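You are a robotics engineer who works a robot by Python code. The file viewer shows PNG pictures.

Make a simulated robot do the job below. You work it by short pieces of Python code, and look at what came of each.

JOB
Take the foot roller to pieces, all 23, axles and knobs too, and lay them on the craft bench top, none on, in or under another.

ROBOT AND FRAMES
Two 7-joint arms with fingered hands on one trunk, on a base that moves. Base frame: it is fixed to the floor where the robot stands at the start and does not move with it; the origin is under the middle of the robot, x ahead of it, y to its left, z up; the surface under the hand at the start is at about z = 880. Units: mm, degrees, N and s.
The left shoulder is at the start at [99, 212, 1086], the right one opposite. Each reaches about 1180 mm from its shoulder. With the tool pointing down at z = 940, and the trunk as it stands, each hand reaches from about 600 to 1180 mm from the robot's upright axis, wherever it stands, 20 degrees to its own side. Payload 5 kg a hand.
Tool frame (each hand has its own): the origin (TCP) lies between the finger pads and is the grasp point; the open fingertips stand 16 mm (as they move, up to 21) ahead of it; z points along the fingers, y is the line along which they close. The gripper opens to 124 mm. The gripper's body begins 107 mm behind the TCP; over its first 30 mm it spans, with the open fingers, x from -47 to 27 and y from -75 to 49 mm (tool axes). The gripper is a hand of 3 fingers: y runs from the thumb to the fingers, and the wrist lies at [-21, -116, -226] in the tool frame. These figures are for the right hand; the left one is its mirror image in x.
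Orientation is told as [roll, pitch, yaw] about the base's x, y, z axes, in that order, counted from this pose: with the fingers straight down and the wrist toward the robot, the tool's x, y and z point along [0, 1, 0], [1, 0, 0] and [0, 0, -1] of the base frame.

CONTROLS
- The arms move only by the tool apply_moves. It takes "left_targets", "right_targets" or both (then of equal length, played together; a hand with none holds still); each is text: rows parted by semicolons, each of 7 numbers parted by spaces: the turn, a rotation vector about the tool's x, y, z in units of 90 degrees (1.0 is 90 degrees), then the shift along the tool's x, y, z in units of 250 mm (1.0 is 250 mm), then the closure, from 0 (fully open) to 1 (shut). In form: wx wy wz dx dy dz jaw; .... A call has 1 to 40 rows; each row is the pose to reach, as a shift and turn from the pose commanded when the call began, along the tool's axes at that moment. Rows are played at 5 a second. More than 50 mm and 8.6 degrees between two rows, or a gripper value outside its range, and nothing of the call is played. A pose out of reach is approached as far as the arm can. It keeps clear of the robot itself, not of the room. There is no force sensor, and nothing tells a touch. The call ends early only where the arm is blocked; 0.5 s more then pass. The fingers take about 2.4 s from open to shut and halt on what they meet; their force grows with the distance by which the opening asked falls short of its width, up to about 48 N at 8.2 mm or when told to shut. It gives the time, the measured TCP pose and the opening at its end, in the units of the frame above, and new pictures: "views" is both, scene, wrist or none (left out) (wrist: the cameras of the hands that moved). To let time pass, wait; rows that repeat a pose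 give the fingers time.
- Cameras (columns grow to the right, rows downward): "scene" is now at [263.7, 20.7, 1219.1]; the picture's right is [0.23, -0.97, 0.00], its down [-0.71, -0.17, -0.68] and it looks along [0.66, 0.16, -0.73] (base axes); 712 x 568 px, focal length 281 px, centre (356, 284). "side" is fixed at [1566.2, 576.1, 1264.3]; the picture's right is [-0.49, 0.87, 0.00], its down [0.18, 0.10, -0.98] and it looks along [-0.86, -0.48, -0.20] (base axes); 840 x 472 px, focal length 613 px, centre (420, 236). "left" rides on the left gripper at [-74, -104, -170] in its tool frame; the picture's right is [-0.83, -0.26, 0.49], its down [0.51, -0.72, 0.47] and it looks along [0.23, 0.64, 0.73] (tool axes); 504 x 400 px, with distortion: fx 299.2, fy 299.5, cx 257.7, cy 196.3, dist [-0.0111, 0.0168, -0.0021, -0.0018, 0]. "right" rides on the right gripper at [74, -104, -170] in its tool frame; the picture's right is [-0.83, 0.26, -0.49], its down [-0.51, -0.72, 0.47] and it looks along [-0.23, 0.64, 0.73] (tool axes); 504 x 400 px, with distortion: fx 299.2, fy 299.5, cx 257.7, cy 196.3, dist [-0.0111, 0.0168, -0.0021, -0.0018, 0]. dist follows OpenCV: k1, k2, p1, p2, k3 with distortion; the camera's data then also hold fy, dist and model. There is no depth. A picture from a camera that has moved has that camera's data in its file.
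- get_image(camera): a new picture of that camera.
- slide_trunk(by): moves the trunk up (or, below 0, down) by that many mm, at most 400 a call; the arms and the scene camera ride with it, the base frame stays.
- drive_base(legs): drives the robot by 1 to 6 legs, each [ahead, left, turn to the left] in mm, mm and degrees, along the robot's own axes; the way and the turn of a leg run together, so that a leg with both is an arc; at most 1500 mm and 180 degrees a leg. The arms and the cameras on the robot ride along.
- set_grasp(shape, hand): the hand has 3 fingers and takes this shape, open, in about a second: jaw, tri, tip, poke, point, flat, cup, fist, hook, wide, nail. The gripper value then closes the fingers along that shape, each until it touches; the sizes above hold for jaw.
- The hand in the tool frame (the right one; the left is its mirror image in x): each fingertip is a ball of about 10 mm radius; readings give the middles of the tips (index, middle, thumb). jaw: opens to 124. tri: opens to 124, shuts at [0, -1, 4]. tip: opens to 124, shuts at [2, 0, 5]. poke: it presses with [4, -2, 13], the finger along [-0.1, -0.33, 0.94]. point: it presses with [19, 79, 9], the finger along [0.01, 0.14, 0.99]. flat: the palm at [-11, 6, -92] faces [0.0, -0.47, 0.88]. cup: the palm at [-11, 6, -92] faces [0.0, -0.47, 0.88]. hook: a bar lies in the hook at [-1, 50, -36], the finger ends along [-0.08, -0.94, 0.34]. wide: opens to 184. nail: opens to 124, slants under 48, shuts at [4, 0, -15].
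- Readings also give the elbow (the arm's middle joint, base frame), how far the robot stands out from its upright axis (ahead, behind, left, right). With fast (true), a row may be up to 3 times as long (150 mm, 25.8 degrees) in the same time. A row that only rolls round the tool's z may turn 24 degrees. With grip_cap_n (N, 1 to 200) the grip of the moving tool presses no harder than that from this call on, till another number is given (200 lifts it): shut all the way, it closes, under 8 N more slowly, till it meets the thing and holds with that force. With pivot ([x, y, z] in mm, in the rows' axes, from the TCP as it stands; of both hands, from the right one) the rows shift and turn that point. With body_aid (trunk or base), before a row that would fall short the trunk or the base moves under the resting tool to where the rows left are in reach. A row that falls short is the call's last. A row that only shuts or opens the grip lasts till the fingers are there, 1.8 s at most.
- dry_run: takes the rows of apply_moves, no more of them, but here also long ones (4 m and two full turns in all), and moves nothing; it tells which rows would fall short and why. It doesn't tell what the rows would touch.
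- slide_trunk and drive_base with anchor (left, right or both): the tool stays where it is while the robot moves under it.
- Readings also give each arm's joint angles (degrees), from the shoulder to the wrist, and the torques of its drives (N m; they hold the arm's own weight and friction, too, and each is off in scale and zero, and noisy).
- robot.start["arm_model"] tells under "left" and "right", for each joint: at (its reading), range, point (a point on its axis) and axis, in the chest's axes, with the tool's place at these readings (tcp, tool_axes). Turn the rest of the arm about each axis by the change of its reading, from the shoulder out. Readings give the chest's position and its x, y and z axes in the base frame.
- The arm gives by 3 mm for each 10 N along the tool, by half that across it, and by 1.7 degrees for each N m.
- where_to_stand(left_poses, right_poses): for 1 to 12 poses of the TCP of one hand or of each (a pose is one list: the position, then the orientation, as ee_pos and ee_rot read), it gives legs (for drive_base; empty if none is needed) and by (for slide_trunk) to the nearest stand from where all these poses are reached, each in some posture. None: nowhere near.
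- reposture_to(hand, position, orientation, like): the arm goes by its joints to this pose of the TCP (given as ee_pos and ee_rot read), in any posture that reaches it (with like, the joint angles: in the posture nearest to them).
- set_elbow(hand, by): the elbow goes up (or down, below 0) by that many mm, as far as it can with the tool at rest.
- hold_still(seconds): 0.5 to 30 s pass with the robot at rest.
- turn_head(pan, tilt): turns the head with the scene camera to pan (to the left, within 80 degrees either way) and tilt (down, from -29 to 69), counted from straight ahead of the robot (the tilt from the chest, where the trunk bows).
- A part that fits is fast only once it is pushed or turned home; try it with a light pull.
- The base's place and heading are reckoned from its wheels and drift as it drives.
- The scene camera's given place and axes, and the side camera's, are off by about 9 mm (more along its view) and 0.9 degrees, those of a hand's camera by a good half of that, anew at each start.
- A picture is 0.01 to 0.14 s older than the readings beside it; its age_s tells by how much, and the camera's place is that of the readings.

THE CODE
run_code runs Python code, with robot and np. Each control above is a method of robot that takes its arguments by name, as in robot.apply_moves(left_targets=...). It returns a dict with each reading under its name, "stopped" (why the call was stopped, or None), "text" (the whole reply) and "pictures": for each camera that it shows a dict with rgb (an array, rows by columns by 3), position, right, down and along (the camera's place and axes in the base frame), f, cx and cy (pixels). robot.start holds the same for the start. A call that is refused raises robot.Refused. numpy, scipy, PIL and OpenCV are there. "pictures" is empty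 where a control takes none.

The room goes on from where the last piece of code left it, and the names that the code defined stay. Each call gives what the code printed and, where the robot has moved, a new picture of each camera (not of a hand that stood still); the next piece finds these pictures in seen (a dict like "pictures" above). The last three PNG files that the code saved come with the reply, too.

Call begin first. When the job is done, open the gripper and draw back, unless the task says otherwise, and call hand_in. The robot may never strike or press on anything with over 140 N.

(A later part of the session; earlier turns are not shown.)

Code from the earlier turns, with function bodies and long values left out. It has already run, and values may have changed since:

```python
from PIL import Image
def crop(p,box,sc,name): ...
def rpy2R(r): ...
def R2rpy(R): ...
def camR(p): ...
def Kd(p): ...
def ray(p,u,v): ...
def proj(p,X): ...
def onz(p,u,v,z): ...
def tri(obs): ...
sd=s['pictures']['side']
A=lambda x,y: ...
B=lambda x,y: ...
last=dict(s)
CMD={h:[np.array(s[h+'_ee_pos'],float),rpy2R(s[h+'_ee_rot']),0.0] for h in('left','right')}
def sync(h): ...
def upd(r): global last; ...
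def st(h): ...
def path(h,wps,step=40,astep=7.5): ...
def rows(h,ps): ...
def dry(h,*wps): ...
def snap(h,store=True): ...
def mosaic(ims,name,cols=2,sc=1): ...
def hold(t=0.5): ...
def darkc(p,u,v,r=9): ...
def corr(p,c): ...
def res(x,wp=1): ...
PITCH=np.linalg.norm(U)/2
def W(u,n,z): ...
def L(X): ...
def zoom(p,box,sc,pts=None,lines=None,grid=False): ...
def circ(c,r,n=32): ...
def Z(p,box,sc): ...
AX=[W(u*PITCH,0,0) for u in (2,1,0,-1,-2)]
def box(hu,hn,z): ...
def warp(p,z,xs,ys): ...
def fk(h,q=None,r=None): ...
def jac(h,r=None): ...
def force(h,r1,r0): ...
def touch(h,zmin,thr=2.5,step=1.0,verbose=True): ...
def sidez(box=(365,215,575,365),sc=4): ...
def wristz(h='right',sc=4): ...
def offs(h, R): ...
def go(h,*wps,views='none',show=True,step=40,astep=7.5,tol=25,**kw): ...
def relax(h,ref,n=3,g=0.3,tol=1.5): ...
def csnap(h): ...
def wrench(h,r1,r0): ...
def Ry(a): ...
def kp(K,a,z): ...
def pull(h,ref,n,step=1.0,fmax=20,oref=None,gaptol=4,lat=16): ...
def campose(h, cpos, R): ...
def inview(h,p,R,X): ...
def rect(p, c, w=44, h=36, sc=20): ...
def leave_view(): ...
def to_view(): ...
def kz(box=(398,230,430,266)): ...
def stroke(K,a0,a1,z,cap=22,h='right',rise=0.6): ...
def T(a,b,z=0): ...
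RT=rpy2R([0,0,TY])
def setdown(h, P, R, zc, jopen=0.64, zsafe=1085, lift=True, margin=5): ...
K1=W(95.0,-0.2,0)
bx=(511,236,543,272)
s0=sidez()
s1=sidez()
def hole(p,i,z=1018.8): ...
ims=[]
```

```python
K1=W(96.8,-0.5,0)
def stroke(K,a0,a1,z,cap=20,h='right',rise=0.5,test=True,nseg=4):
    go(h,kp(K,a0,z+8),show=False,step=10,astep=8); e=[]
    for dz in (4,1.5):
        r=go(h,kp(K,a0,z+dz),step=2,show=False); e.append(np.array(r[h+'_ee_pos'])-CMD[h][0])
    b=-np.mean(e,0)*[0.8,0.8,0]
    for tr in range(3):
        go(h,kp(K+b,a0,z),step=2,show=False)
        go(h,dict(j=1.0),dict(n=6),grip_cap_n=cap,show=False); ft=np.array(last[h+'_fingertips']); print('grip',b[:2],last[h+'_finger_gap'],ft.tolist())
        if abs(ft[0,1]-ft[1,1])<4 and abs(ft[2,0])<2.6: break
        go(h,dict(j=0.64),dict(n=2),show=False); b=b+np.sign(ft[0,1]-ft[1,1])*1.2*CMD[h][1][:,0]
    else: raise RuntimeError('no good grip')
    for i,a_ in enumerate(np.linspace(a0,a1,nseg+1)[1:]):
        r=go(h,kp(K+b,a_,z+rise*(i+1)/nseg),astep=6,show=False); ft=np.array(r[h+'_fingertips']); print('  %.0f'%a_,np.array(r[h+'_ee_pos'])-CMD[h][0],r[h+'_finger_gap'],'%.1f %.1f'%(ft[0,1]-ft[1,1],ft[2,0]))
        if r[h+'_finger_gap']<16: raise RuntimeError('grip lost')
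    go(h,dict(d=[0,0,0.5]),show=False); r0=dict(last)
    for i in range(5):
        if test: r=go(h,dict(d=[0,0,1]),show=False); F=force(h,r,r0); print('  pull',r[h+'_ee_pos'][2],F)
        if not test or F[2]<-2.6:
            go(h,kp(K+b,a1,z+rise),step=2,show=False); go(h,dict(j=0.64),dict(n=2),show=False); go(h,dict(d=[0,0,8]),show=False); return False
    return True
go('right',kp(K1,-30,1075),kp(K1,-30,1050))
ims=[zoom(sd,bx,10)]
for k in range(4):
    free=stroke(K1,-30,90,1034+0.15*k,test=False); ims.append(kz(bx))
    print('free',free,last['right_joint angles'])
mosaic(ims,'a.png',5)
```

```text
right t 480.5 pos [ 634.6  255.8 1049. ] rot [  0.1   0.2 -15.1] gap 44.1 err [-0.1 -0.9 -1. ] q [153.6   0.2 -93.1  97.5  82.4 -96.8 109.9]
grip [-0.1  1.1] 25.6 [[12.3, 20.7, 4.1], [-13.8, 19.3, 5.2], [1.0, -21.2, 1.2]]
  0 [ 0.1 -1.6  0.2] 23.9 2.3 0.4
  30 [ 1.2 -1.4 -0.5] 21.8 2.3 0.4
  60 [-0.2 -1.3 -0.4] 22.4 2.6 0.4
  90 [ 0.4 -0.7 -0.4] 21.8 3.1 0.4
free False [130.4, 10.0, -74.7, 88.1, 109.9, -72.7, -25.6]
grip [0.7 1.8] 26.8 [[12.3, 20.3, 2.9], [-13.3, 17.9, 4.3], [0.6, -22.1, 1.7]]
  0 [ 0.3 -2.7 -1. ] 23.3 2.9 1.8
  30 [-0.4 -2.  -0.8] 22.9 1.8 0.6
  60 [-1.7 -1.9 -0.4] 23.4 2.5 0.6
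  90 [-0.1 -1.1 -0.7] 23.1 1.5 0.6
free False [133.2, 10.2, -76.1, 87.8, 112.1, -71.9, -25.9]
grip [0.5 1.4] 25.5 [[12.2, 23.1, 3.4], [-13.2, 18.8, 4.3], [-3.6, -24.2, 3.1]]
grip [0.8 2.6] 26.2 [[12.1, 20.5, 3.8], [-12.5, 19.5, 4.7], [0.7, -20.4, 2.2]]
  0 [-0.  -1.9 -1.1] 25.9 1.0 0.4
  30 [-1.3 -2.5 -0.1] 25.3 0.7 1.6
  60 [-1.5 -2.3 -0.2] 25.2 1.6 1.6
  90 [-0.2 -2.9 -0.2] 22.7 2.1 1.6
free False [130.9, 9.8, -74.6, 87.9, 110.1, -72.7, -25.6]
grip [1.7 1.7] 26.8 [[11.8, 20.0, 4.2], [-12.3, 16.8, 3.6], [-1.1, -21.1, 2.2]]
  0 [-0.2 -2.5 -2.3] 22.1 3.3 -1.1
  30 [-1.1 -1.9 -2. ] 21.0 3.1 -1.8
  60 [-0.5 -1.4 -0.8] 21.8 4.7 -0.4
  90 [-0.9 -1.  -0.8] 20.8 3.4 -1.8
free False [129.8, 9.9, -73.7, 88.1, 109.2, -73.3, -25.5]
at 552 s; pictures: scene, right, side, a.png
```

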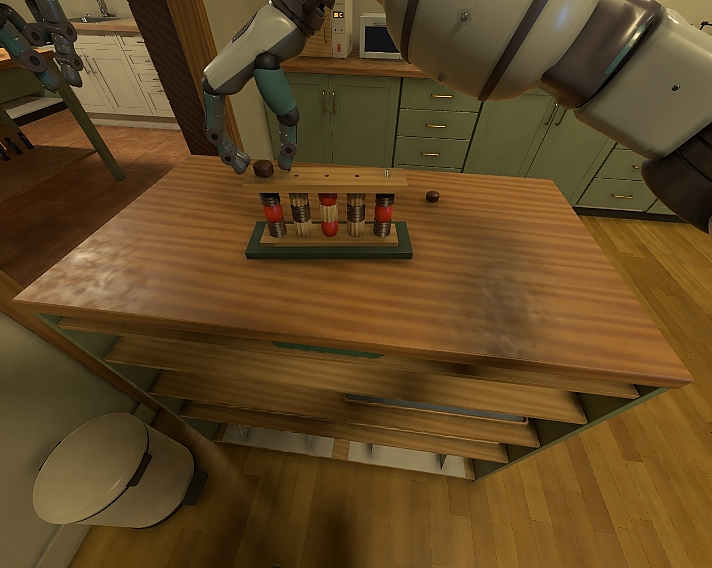

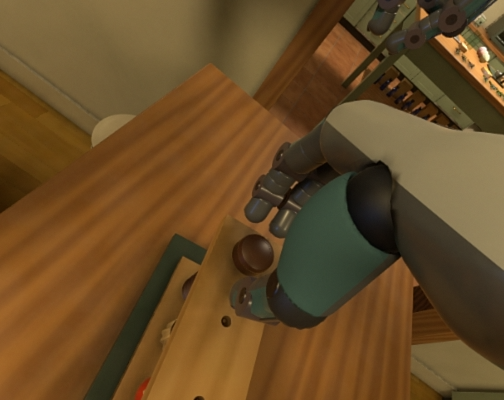

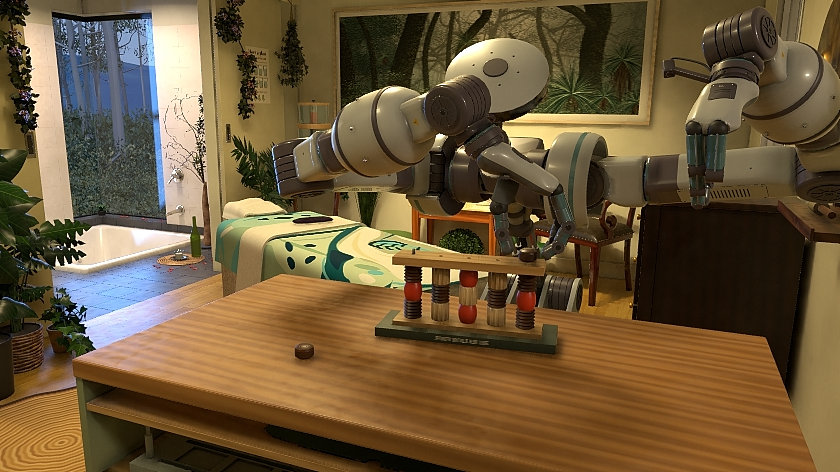

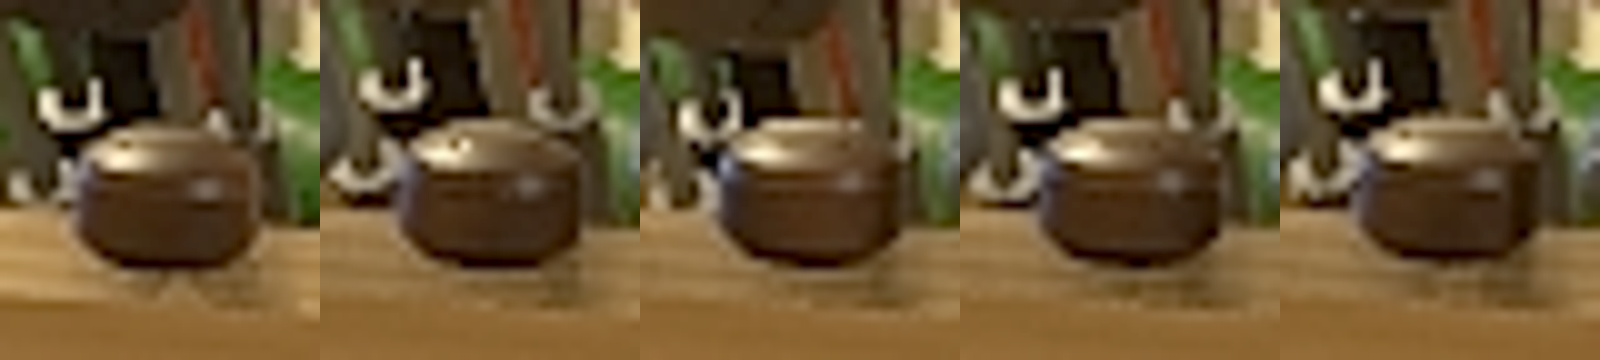

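```python
K1=W(96.0,-0.3,0); ims=[]
for k in range(9):
    free=stroke(K1,-30,90,1034.6+0.3*k,test=k>=2); ims.append(kz(bx))
    print('free',free)
    if free: break
mosaic(ims,'a.png',5)
```

```text
grip [0.6 1.6] 21.8 [[12.6, 20.6, 4.2], [-13.0, 19.5, 4.3], [0.3, -19.5, 2.7]]
  0 [-1.1 -2.3 -1. ] 22.3 2.1 0.9
  30 [ 0.6 -1.8 -1.5] 23.0 2.0 0.2
  60 [ 0.7 -3.3 -1.4] 23.2 2.0 0.2
  90 [ 0.  -0.7 -1. ] 23.1 2.0 0.2
free False
grip [0.5 1.4] 20.6 [[12.9, 20.0, 5.3], [-12.8, 17.9, 4.4], [-0.1, -21.2, 3.6]]
  0 [-0.3 -1.6 -1.4] 21.7 2.0 0.8
  30 [-0.7 -1.1 -1.1] 21.4 1.7 0.0
  60 [-0.9 -1.5 -1.7] 21.4 1.7 0.0
  90 [-1.7 -2.  -1.1] 22.0 1.3 0.0
free False
grip [1.  2.2] 21.3 [[12.2, 17.7, 5.4], [-13.0, 19.0, 5.4], [0.6, -21.6, 3.0]]
  0 [-0.2 -2.1 -0.9] 20.2 0.4 0.5
  30 [-0.6 -1.4 -1.2] 20.3 -0.5 -0.2
  60 [-1.  -1.4 -1.6] 20.7 0.4 -0.2
  90 [-0.1 -2.8 -1. ] 20.7 -0.1 -0.2
  pull 1034.9 [ 0.1 -1.5 -0.1]
  pull 1035.3 [ 0.9 -2.1 -2.3]
  pull 1036.3 [ 1.3 -2.5 -3.3]
free False
grip [0.5 2.3] 23.6 [[12.6, 21.9, 4.7], [-12.8, 19.7, 4.0], [0.4, -18.7, 3.2]]
  0 [ 0.5 -3.4 -1.9] 23.5 2.2 1.0
  30 [ 0.2 -3.  -1.5] 23.1 1.7 1.0
  60 [ 0.4 -4.  -1.7] 22.8 1.7 0.5
  90 [ 0.4 -3.7 -2.3] 22.5 0.1 0.5
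  pull 1033.8 [-0.4 -0.4 -1.8]
  pull 1034.1 [-1.8 -0.9 -4. ]
free False
grip [0.1 2.8] 22.5 [[12.2, 17.9, 4.0], [-13.8, 19.3, 4.3], [0.0, -21.9, 2.5]]
  0 [-1.5 -1.  -1.8] 20.0 -1.2 1.3
  30 [ 0.2 -2.4 -1.6] 20.5 1.1 1.3
  60 [-0.8 -3.1 -2.1] 20.4 0.8 0.0
  90 [-0.1 -2.5 -2.4] 20.9 1.1 0.0
  pull 1036.0 [ 0.8 -1.5 -2.9]
free False
grip [0.7 1.9] 19.9 [[11.5, 17.7, 5.0], [-11.9, 19.2, 5.0], [-0.1, -22.1, 3.1]]
  0 [-0.3 -3.3 -1.4] 18.0 -1.2 1.1
  30 [-0.3 -2.9 -1.6] 18.0 -0.5 -0.1
  60 [-0.9 -2.7 -1.5] 18.0 -1.0 0.4
  90 [ 0.3 -3.  -0.7] 18.5 0.1 0.4
  pull 1036.1 [-0.1  1.3 -3. ]
free False
grip [0.5 2.6] 22.3 [[11.8, 19.9, 5.7], [-12.1, 21.1, 4.2], [-0.5, -19.7, 3.1]]
  0 [-0.9 -4.2 -1. ] 21.4 -0.5 1.0
  30 [ 0.9 -4.6 -0.9] 20.8 -1.2 1.0
  60 [ 0.8 -3.9 -0.6] 20.4 -0.9 1.0
  90 [-0.3 -3.6 -0.6] 20.5 -1.0 0.7
  pull 1036.7 [-0.  -0.4 -2. ]
  pull 1036.5 [-0.3 -1.  -2.4]
  pull 1036.4 [ 0.3 -1.6 -4.7]
free False
grip [0.5 2. ] 20.8 [[12.8, 18.6, 5.0], [-11.8, 18.2, 5.4], [-0.3, -21.8, 3.1]]
  0 [ 0.4 -2.  -0.5] 20.6 0.4 1.0
  30 [ 0.5 -1.4 -0.8] 19.3 0.9 0.2
  60 [-0.2 -2.8 -0.8] 19.4 2.3 0.2
  90 [-1.  -2.7 -0.7] 19.7 1.5 0.2
  pull 1037.0 [-0.4  1.3 -2.5]
  pull 1036.9 [-0.3 -0.5 -1.1]
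  pull 1038.0 [-0.6 -0.7 -0.5]
  pull 1039.1 [ 0.4  0.5 -2.7]
free False
grip [0.3 3.8] 20.1 [[11.7, 18.4, 5.1], [-13.2, 17.3, 5.4], [0.1, -21.7, 3.2]]
  0 [ 0.6 -3.5 -1.1] 18.5 -2.1 0.1
  30 [ 0.  -2.8 -1.2] 18.7 -0.8 -0.1
  60 [-0.  -2.8 -1.7] 18.9 0.0 -0.5
  90 [-0.1 -3.4 -1. ] 18.7 0.0 -0.5
  pull 1036.3 [ 0.1 -0.2 -0.3]
  pull 1039.2 [ 0.8  0.2 -0.4]
  pull 1041.1 [1.3 0.4 0.3]
  pull 1040.2 [1.4 0.4 0.4]
  pull 1042.1 [ 1.3 -0.1  0.3]
free True
at 722 s; pictures: scene, right, side, a.png
```

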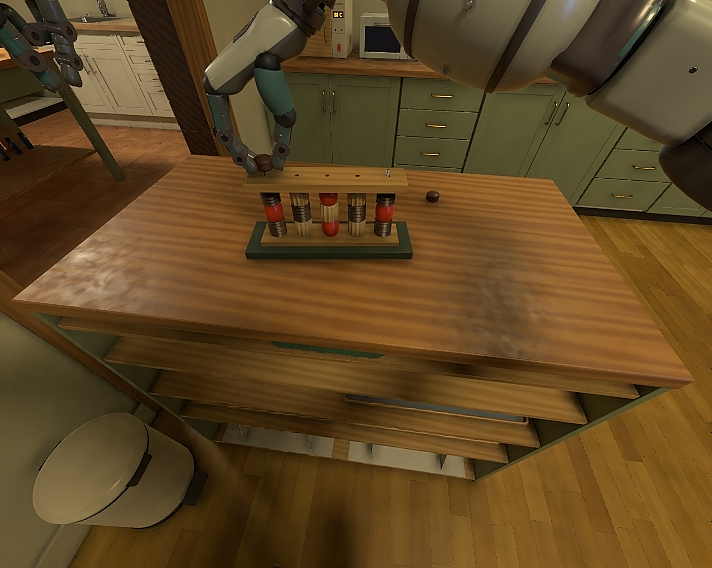

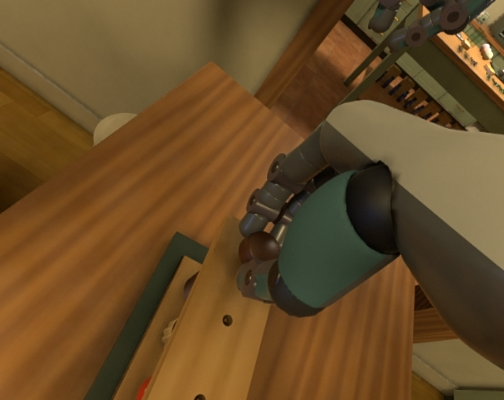

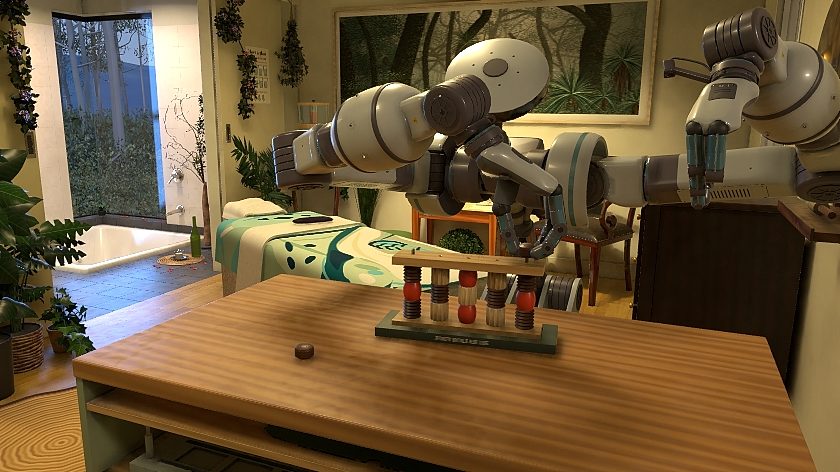

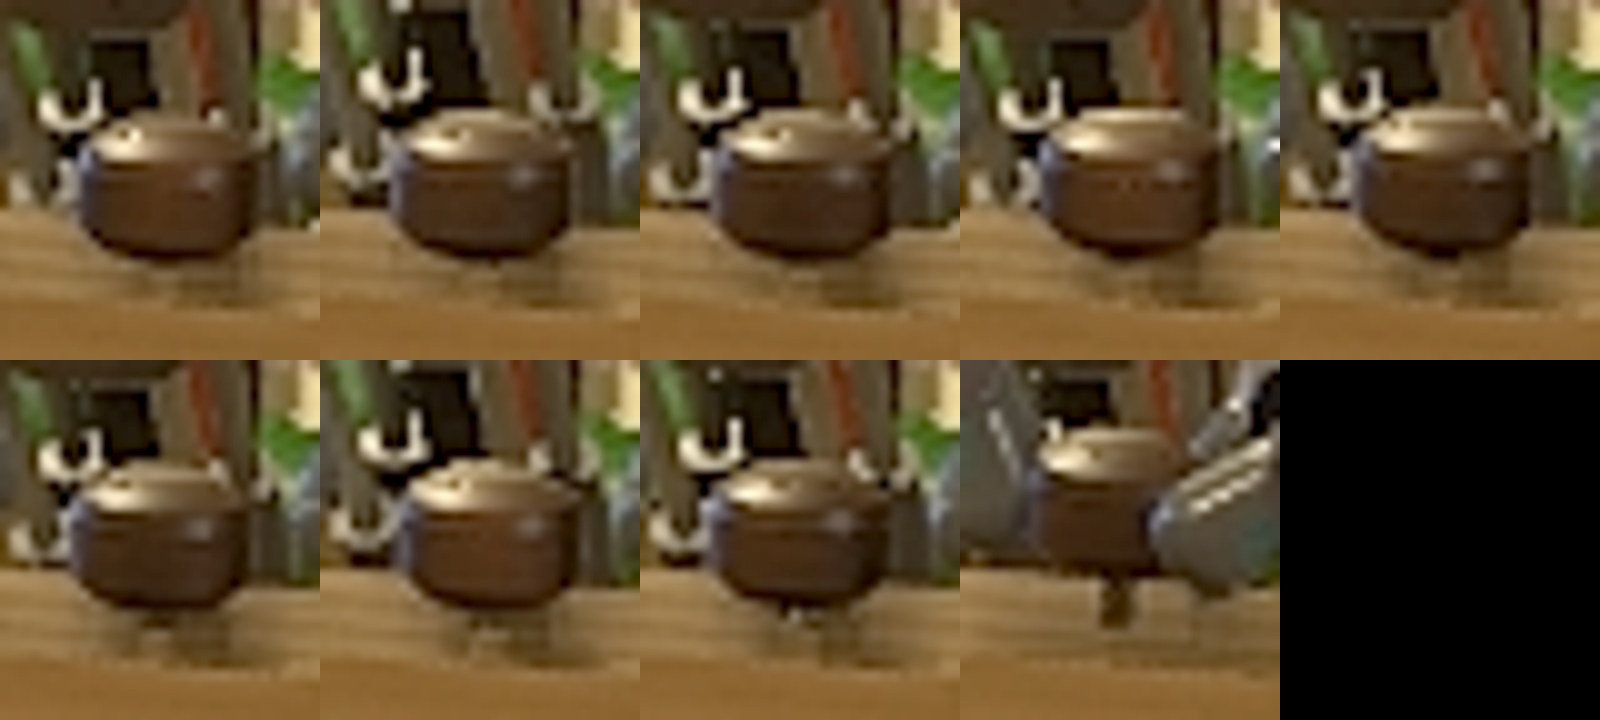

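```python
r0=dict(last)
assert pull('right',r0,4,step=2,fmax=3)
go('right',dict(d=[0,0,35]),step=7); print(last['right_finger_gap'])
setdown('right',T(470,310),RT,895.5)
i1=sidez((200,250,410,400))
go('right',dict(d=[0,0,160]),kp(AX[3],10,1100)); p=csnap('right'); print([hole(p,i) for i in (1,2,3)])
mosaic([i1,zoom(p,(0,120,300,350),3)],'a.png')
```

```text
1045.0 [637.0, 253.6, 1043.1] [-0.   0.3 -0.5] 18.1
1047.0 [636.3, 254.6, 1045.3] [-0.2  0.4 -0.7] 18.1
1049.0 [637.4, 254.5, 1046.9] [-0.2  0.1  0.1] 18.1
1051.0 [637.8, 254.2, 1049.6] [-0.3 -0.   0.2] 18.1
right t 725.7 pos [ 637.1  253.4 1084.4] rot [  0.1   0.1 104.9] gap 18.1 err [-0.2 -4.4 -1.6] q [132.5   9.6 -74.   85.9 112.4 -74.4 -26.2]
18.1
touch True cmd z 896.5 [950.0, -9.1, 895.4] gap 17.0 elbow [546.2, -369.3, 1154.3]
right t 740.9 pos [ 669.8  113.4 1096.7] rot [-0.1  0.2 24.7] gap 45.4 err [-2.4 -2.8 -3.3] q [149.3  25.9 -88.8 109.9  81.6 -75.6  63.5]
[array([  46. ,    0.9, 1018.8]), array([  -1.3,    0.4, 1018.8]), array([ -48.6,   -0. , 1018.8])]
at 741 s; pictures: scene, right, side, a.png
```

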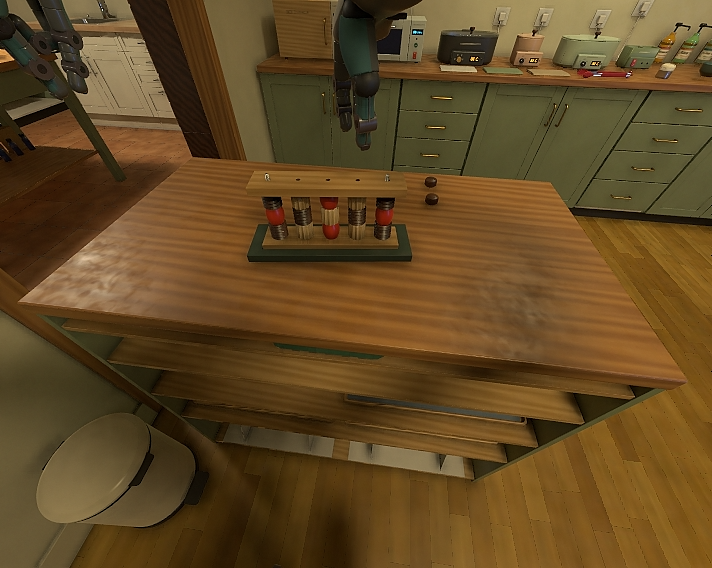

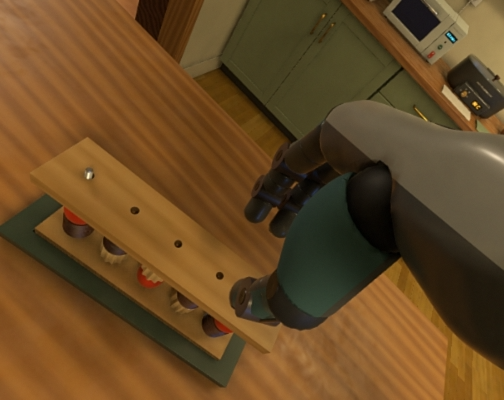

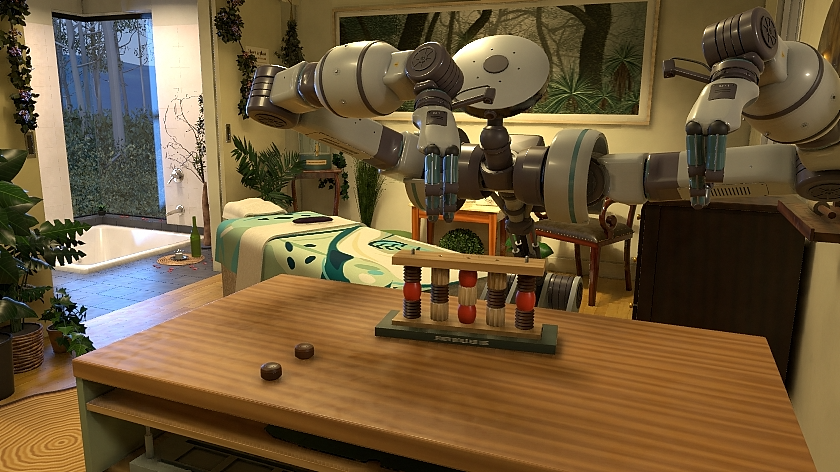

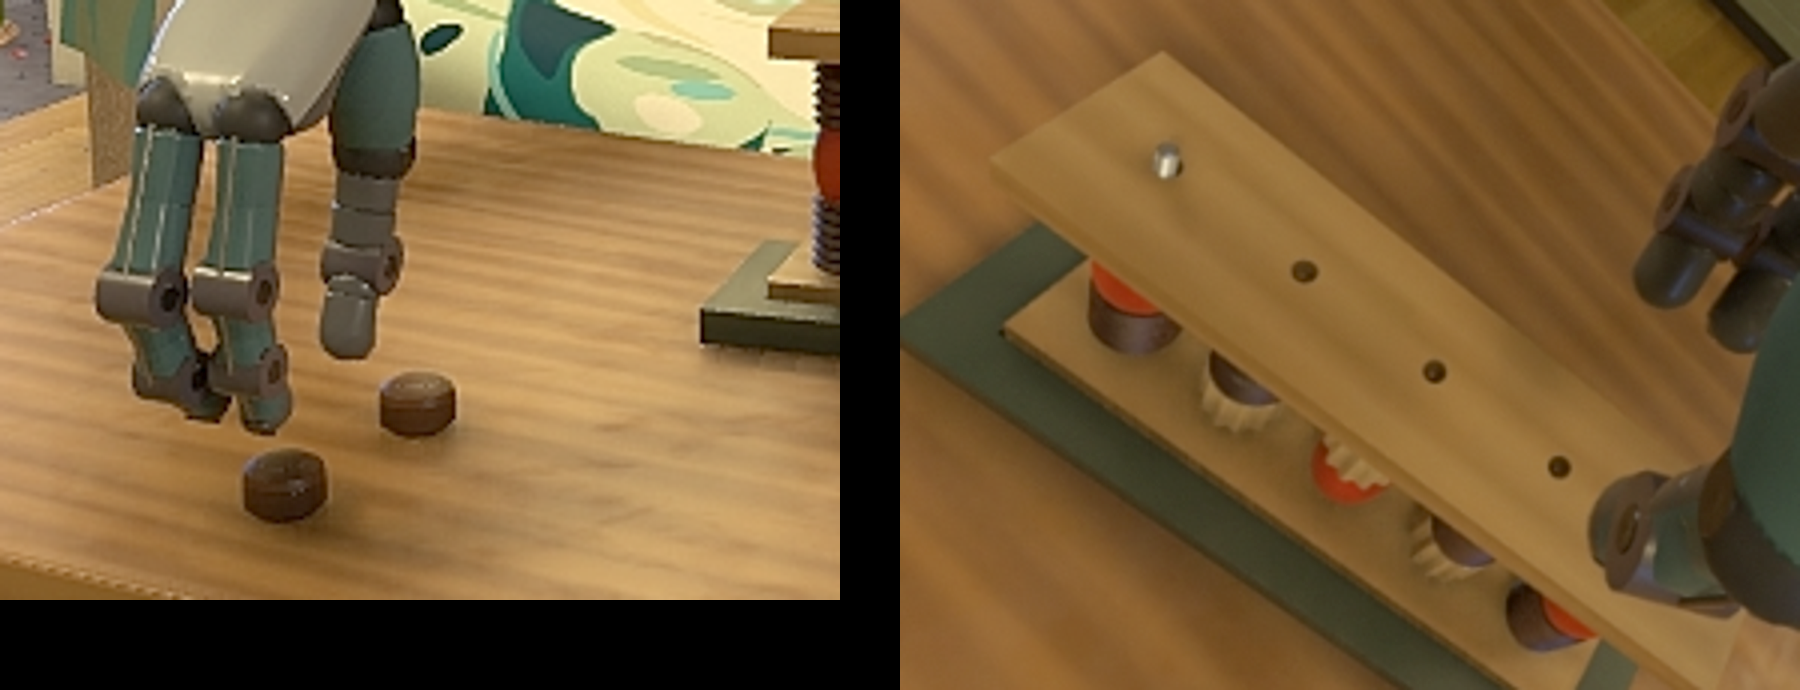

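```python
dry('right',dict(p=T(62,185,1080),R=RT),dict(p=T(62,185,895)))
def approach(h,P,R,z,j,ztop):
    # come down over P, taking out the arm's steady lag
    P=np.array([P[0],P[1],0.]); go(h,dict(p=P+[0,0,ztop],R=R,j=j),show=False); e=[]
    for dz in (-3,-6):
        r=go(h,dict(p=P+[0,0,ztop+dz]),step=3,show=False); e.append(np.array(r[h+'_ee_pos'])-CMD[h][0])
    b=-np.mean(e,0)*0.85
    go(h,dict(p=P+b+[0,0,z+4],step=12),dict(p=P+b+[0,0,z],step=2),show=False)
    print('at',L(last[h+'_ee_pos']),'want',L(P+[0,0,z]),'bias',b)
    return b
b=approach('right',W(-1,0,0),Ry(0),1017,0.38,1060); rfree=dict(last)
go('right',dict(j=1.0),dict(n=6),grip_cap_n=16); print(last['right_fingertips'],force('right',last,rfree))
i0=sidez()
pull('right',rfree,8,step=1,fmax=6)
mosaic([i0,sidez()],'a.png')
```

```text
right hand would fall short: row 5 (row 5: joint 4 at its end (1 is at the shoulder); short by 34.0 mm and 0.0 degrees; the last pose is in reach with the trunk moved by 50.0 mm; with body_aid the robot looks for a place from which the rows are in reach)
right fingertips at the last pose, as now bent (base frame): [[587.0, -159.0, 889.0], [591.0, -185.0, 889.0], [524.0, -179.0, 891.0]]
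at [  -3.1   -0.7 1016.6] want [  -1.    0. 1017.] bias [0.1 2.2 1.2]
right t 747.8 pos [ 661.7  159.8 1016.6] rot [ 0.   0.  14.7] gap 51.6 err [-0.1 -4.2 -1.6] q [147.8  18.7 -94.3 111.5  73.7 -78.1  81.9]
[[11.8, 36.0, 5.0], [-11.6, 36.1, 5.0], [0.2, -36.7, 3.2]] [1.3 0.4 0.4]
1019.2 [661.8, 159.7, 1016.7] [ 1.3  0.7 -2.5] 51.8
1020.2 [661.9, 160.9, 1018.5] [ 0.5  0.3 -2.1] 51.3
1021.2 [660.8, 161.9, 1020.1] [ 0.1  0.8 -1.6] 51.7
1022.2 [660.9, 161.8, 1020.1] [-0.1  0.3 -1.6] 51.7
1023.2 [662.1, 159.9, 1021.9] [ 0.3  0.7 -2.3] 51.7
1024.2 [662.7, 159.9, 1022.1] [-0.2 -0.2 -1.3] 51.7
1025.2 [662.3, 160.1, 1024.1] [-0.5  0.4 -1.2] 51.7
1026.2 [661.4, 160.1, 1023.3] [-0.3  0.4 -1.9] 51.7
at 752 s; pictures: scene, right, side, a.png
```

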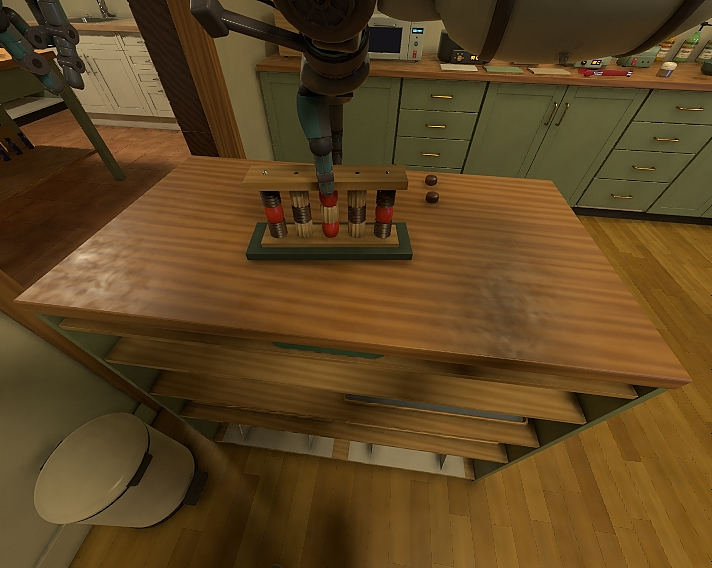

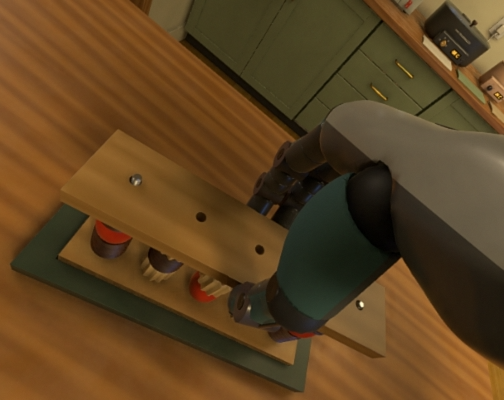

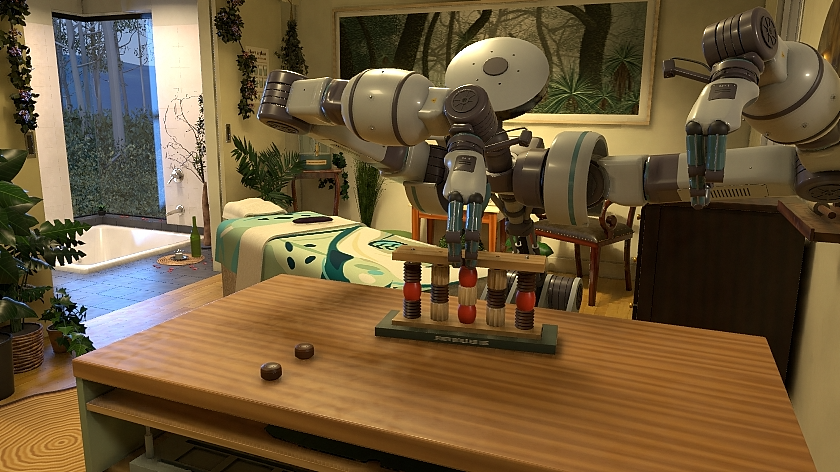

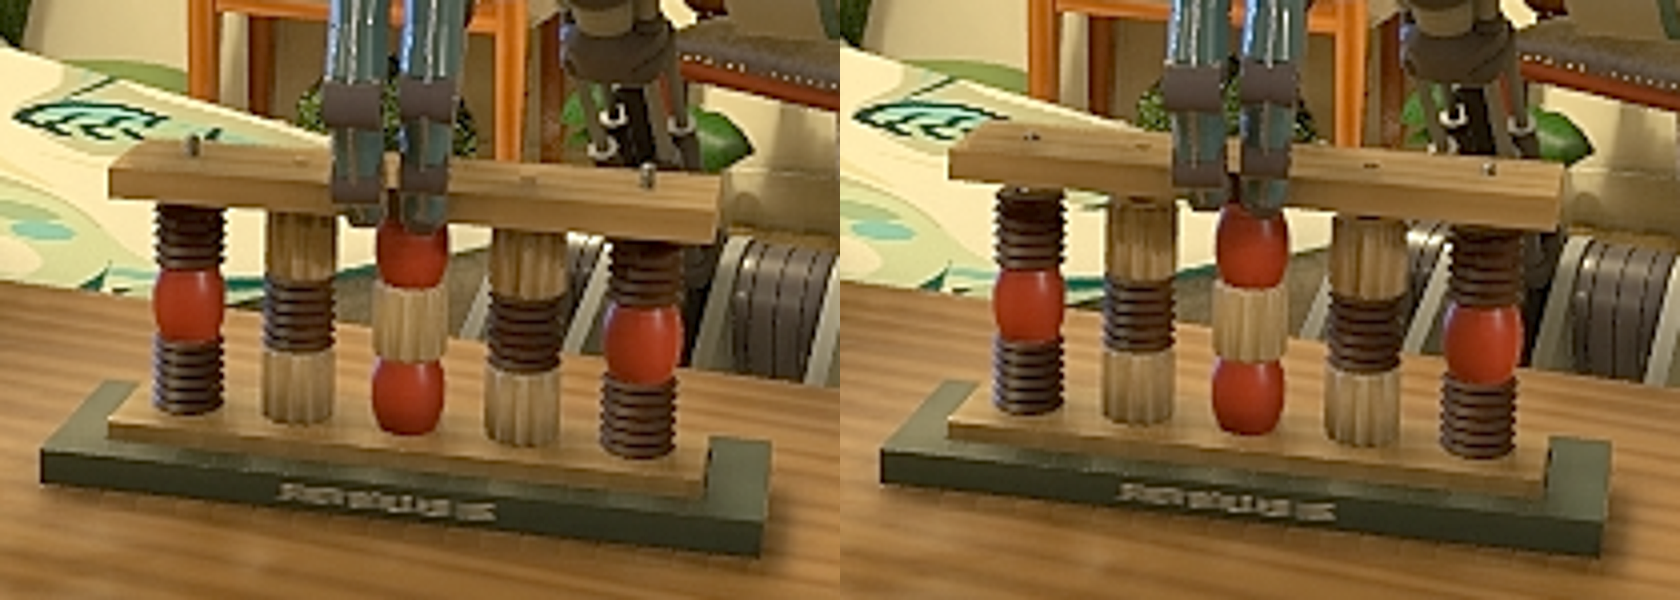

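```python
ok=pull('right',rfree,12,step=2,fmax=5)
if ok:
    go('right',dict(d=[0,0,35]),step=7)
    for a_,b_ in ((62,185),(80,180),(100,180)):
        dry('right',dict(p=T(a_,b_,1080),R=RT),dict(p=T(a_,b_,895)))
mosaic([sidez()],'a.png',1)
```

```text
1028.2 [662.4, 158.3, 1026.7] [ 0.1  0.4 -2.3] 51.7
1030.2 [661.3, 159.4, 1029.2] [-0.2  0.6 -1.4] 51.7
1032.2 [660.8, 160.7, 1030.5] [-0.2  0.2 -0.9] 51.7
1034.2 [661.8, 160.3, 1032.7] [ 0.4  0.6 -1.9] 51.7
1036.2 [661.1, 161.0, 1035.5] [-0.3 -0.4 -1.4] 51.7
1038.2 [662.5, 159.9, 1037.7] [-0.3  0.1 -1.6] 51.7
1040.2 [661.3, 161.3, 1039.0] [ 0.1  0.2 -1.7] 51.4
1042.2 [661.5, 159.6, 1041.6] [ 0.6  0.4 -1.4] 51.6
1044.2 [661.7, 161.2, 1043.4] [ 0.1  0.2 -2. ] 51.0
1046.2 [660.9, 161.3, 1044.4] [-0.6 -0.  -0.9] 51.0
1048.2 [661.1, 161.6, 1046.9] [-0.8 -0.  -1.2] 51.0
1050.2 [662.3, 161.5, 1050.3] [-1.6 -0.1 -0.6] 51.4
right t 759.5 pos [ 662.9  161.1 1085.7] rot [-0.1  0.  14.6] gap 51.4 err [ 1.1 -2.9  0.5] q [151.1  18.6 -90.7 108.   79.2 -80.6  77.7]
right hand would fall short: row 5 (row 5: joint 4 at its end (1 is at the shoulder); short by 34.0 mm and 0.0 degrees; the last pose is in reach with the trunk moved by 50.0 mm; with body_aid the robot looks for a place from which the rows are in reach)
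right fingertips at the last pose, as now bent (base frame): [[591.0, -159.0, 889.0], [594.0, -184.0, 889.0], [520.0, -180.0, 890.0]]
every row is in reach
right fingertips at the last pose, as now bent (base frame): [[610.0, -162.0, 889.0], [612.0, -187.0, 889.0], [539.0, -183.0, 890.0]]
every row is in reach
right fingertips at the last pose, as now bent (base frame): [[630.0, -160.0, 889.0], [632.0, -185.0, 889.0], [559.0, -181.0, 890.0]]
at 759 s; pictures: scene, right, side, a.png
```

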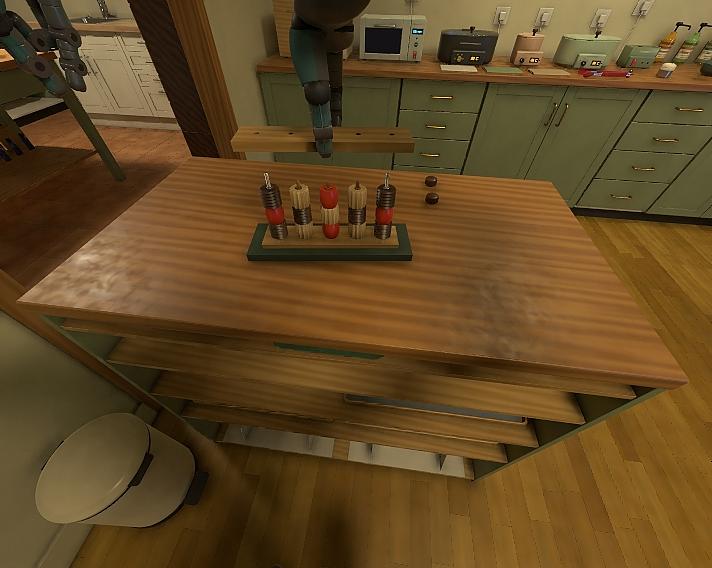

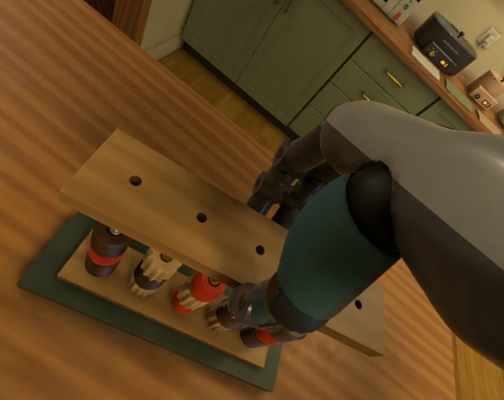

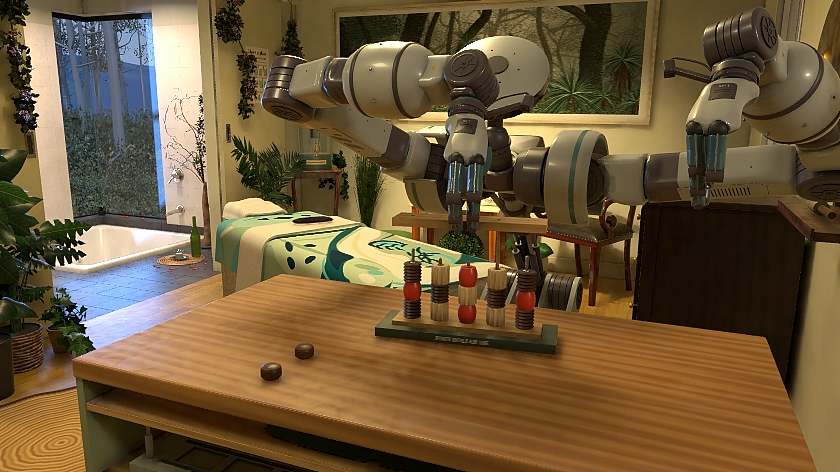

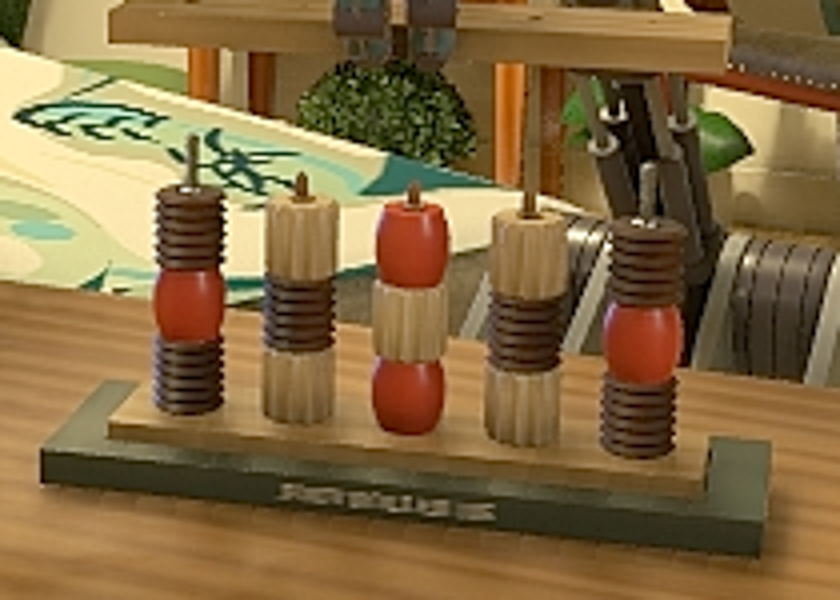

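```python
setdown('right',T(85,180),RT,897,jopen=0.4)
i1=sidez((170,230,380,380))
go('right',dict(d=[0,0,150],j=0.64),dict(p=W(-150,30,1075),R=Ry(20))); p=csnap('right')
mosaic([i1],'a.png',1)
Image.fromarray(zoom(p,(0,80,260,330),5)).save('b.png')
```

```text
touch True cmd z 895.0 [581.2, -177.5, 896.2] gap 51.2 elbow [325.8, -630.6, 1132.5]
right t 773.8 pos [ 731.9   22.5 1072.8] rot [-0.1  0.2 34.6] gap 44.4 err [ 3.2 -3.  -2.2] q [140.2  36.2 -85.  107.   82.7 -70.5  40.2]
at 774 s; pictures: scene, right, side, a.png, b.png
```

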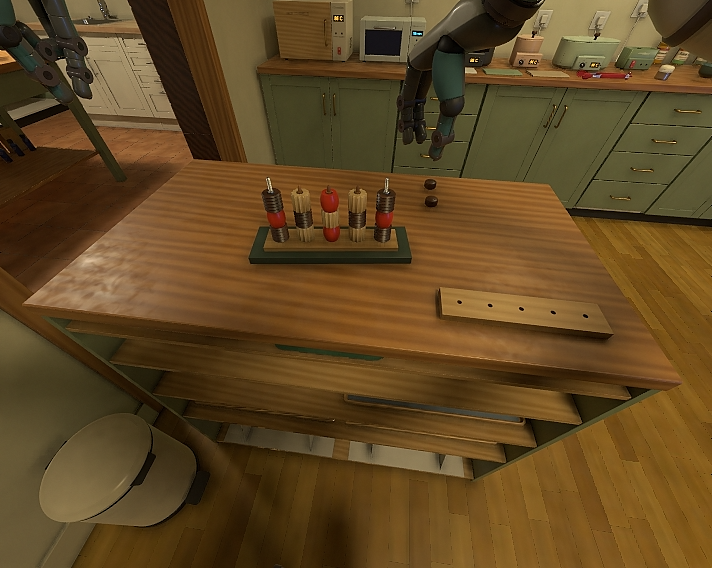

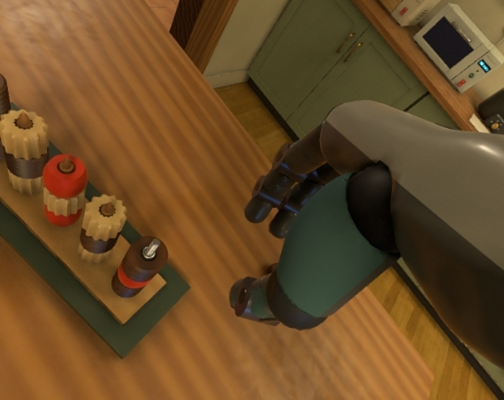

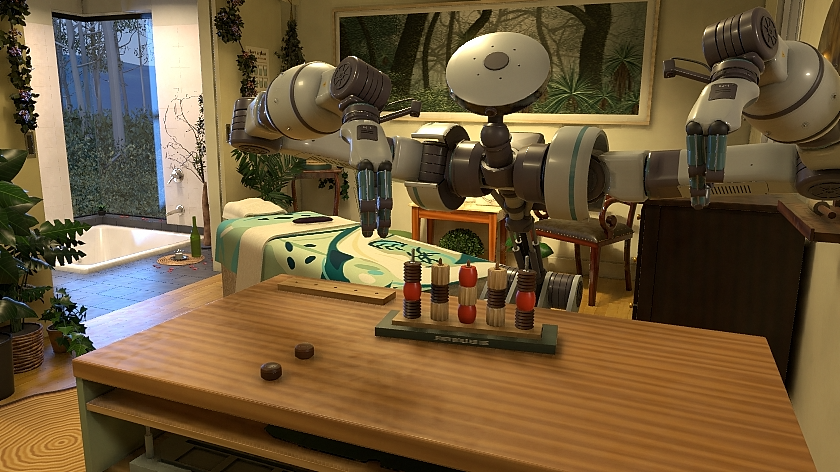

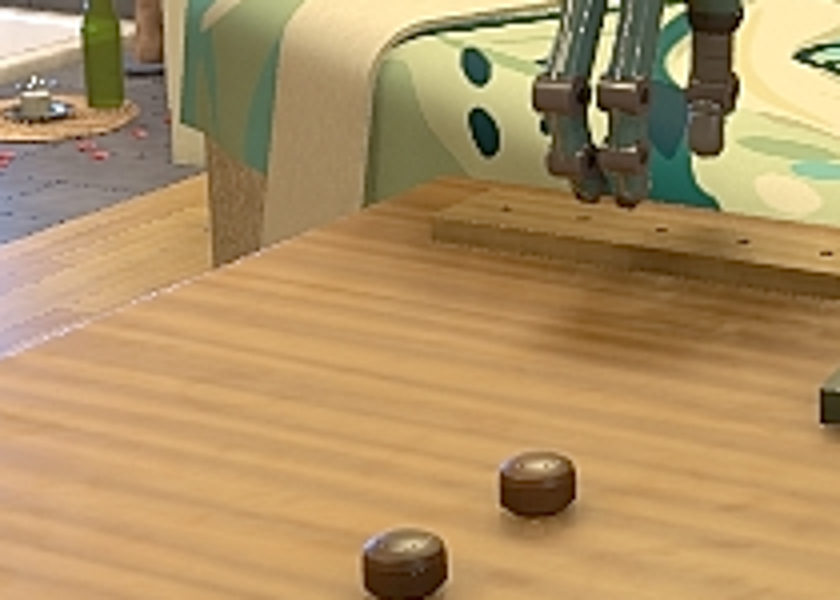

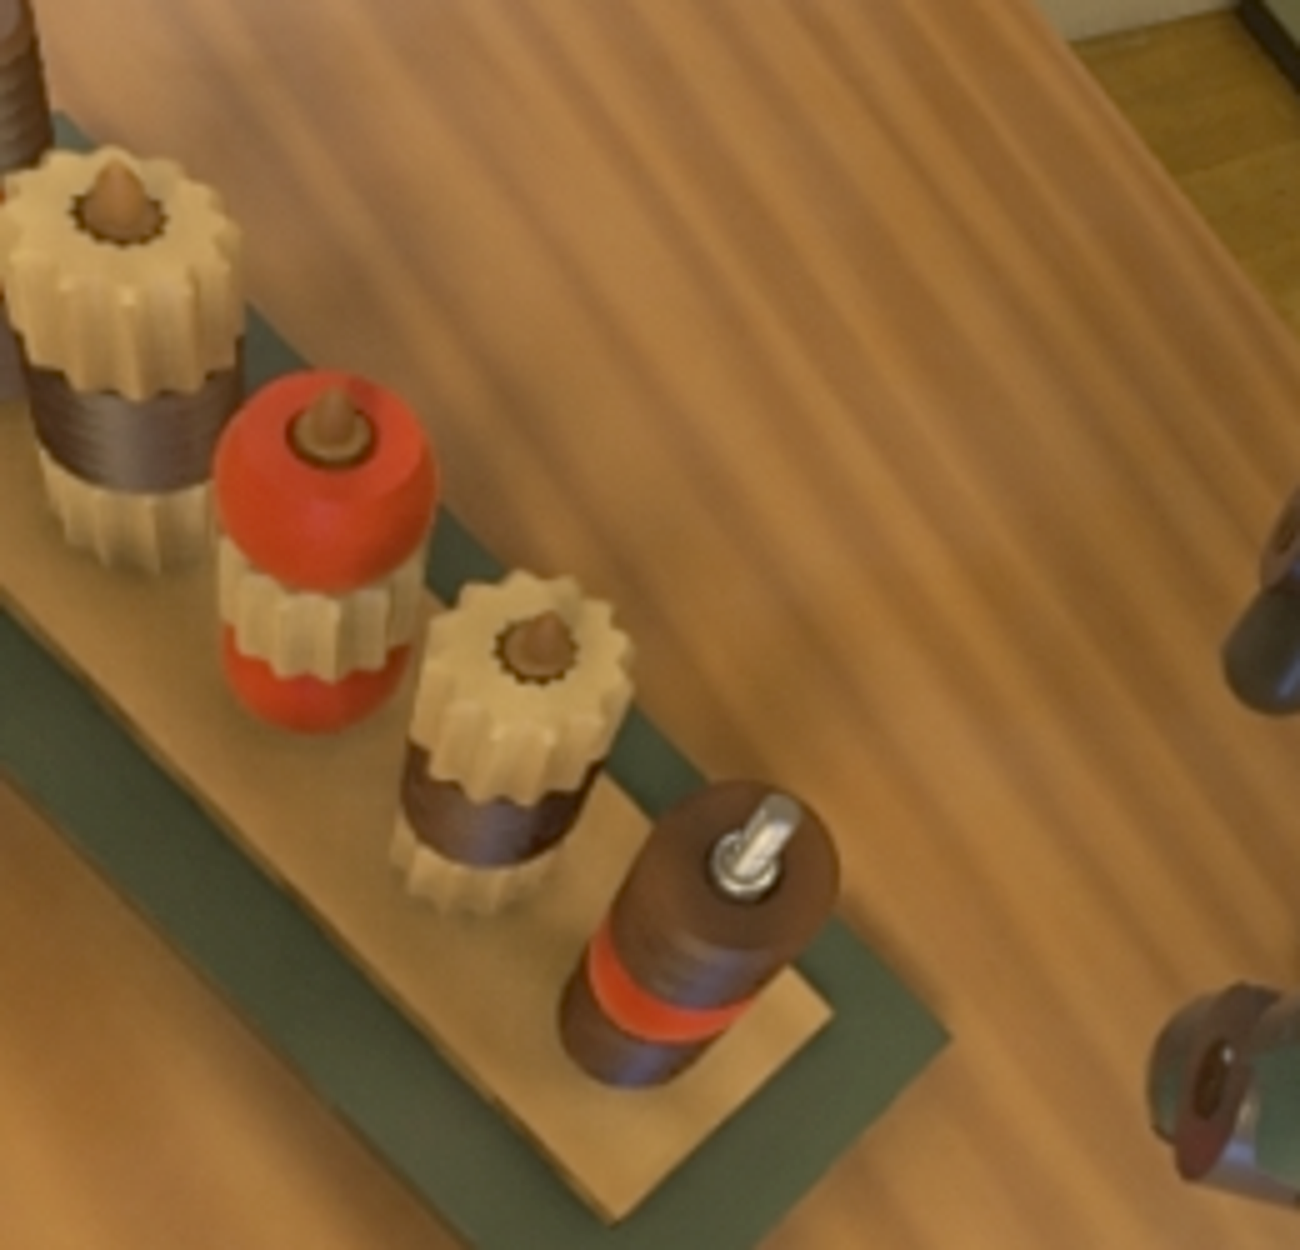

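```python
COL=[W(u*PITCH-1.0,0.3,0) for u in (2,1,0,-1,-2)]
ZTIP=[1028,1017,1017,1017,1028]
def approach(h,P,R,z,j,ztop,verbose=True):
    P=np.array([P[0],P[1],0.]); go(h,dict(p=P+[0,0,ztop],R=R,j=j),show=False); e=[]
    for dz in (-3,-6):
        r=go(h,dict(p=P+[0,0,ztop+dz]),step=3,show=False); e.append(np.array(r[h+'_ee_pos'])-CMD[h][0])
    b=-np.mean(e,0)*0.85; r0=dict(last); zz=ztop-6
    while zz>z+4.01:
        zz=max(z+4,zz-14); r=go(h,dict(p=P+b+[0,0,zz],step=7),show=False); F=force(h,r,r0)
        if F[2]>4: raise RuntimeError('touch on the way down at %.0f %s'%(zz,F))
    e=[np.array(r[h+'_ee_pos'])-(P+[0,0,zz])]
    r=go(h,dict(p=P+b+[0,0,z+2]),show=False); e.append(np.array(r[h+'_ee_pos'])-(P+[0,0,z+2]))
    b=b-np.mean(e,0)*0.7
    r=go(h,dict(p=P+b+[0,0,z]),show=False); F=force(h,r,r0)
    if verbose: print('off by',np.array(r[h+'_ee_pos'])-P-[0,0,z],'bias',b,'F',F)
    if F[2]>4: raise RuntimeError('touch')
    return b
def slide_off(h,ref,dist,step=4,fmax=3.0,verbose=True,gaptol=5):
    g0=last[h+'_finger_gap']; z1=CMD[h][0][2]+dist; log=[]; d=np.zeros(3); n=0
    while CMD[h][0][2]<z1:
        r=go(h,dict(d=d+[0,0,2 if n<2 else step]),show=False); F=force(h,r,ref); n+=1; log.append(F)
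        d=np.r_[np.clip(F[:2]*0.15,-0.6,0.6),0]*(np.hypot(*F[:2])>1.5)
        if F[2]<-fmax or abs(r[h+'_finger_gap']-g0)>gaptol:
            print(np.array(log).T); raise RuntimeError('stuck or slipped at z %.0f gap %.1f'%(CMD[h][0][2],r[h+'_finger_gap']))
    log=np.array(log)
    if verbose: print('slid off; max side %.1f, max pull %.1f, gap %.1f'%(np.hypot(log[:,0],log[:,1]).max(),-log[:,2].min(),last[h+'_finger_gap']))
def take_roller(h,c,lev,cap=10,R=None,dz=0):
    R=Ry(0) if R is None else R; z0=908.5+32*lev; z=z0+16+5+dz
    p=CMD[h][0]; go(h,dict(p=[p[0],p[1],max(p[2],1070)]),show=False)
    P=COL[c]-1.3*R[:,1]
    go(h,dict(p=[P[0],P[1],1075],R=R,j=0.6),show=False)
    approach(h,P,R,z,0.6,1060); ref=dict(last)
    go(h,dict(j=1.0),dict(n=6),grip_cap_n=cap,show=False); print('grip',last[h+'_finger_gap'],last[h+'_fingertips'],force(h,last,ref))
    assert 20<last[h+'_finger_gap']<34
    slide_off(h,ref,ZTIP[c]-z0+6)
    return z-z0
hz=take_roller('right',4,2)
mosaic([wristz(),sidez()],'a.png')
```

```text
off by [-0.9 -2.1 -0.9] bias [-0.2  2.8  0.1] F [ 0.5  0.  -0.8]
grip 22.9 [[13.2, 18.4, 4.3], [-11.9, 20.2, 4.4], [-0.2, -22.2, 3.0]] [ 2.1  0.2 -0.5]
slid off; max side 2.2, max pull 1.3, gap 21.6
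at 795 s; pictures: scene, right, side, a.png
```

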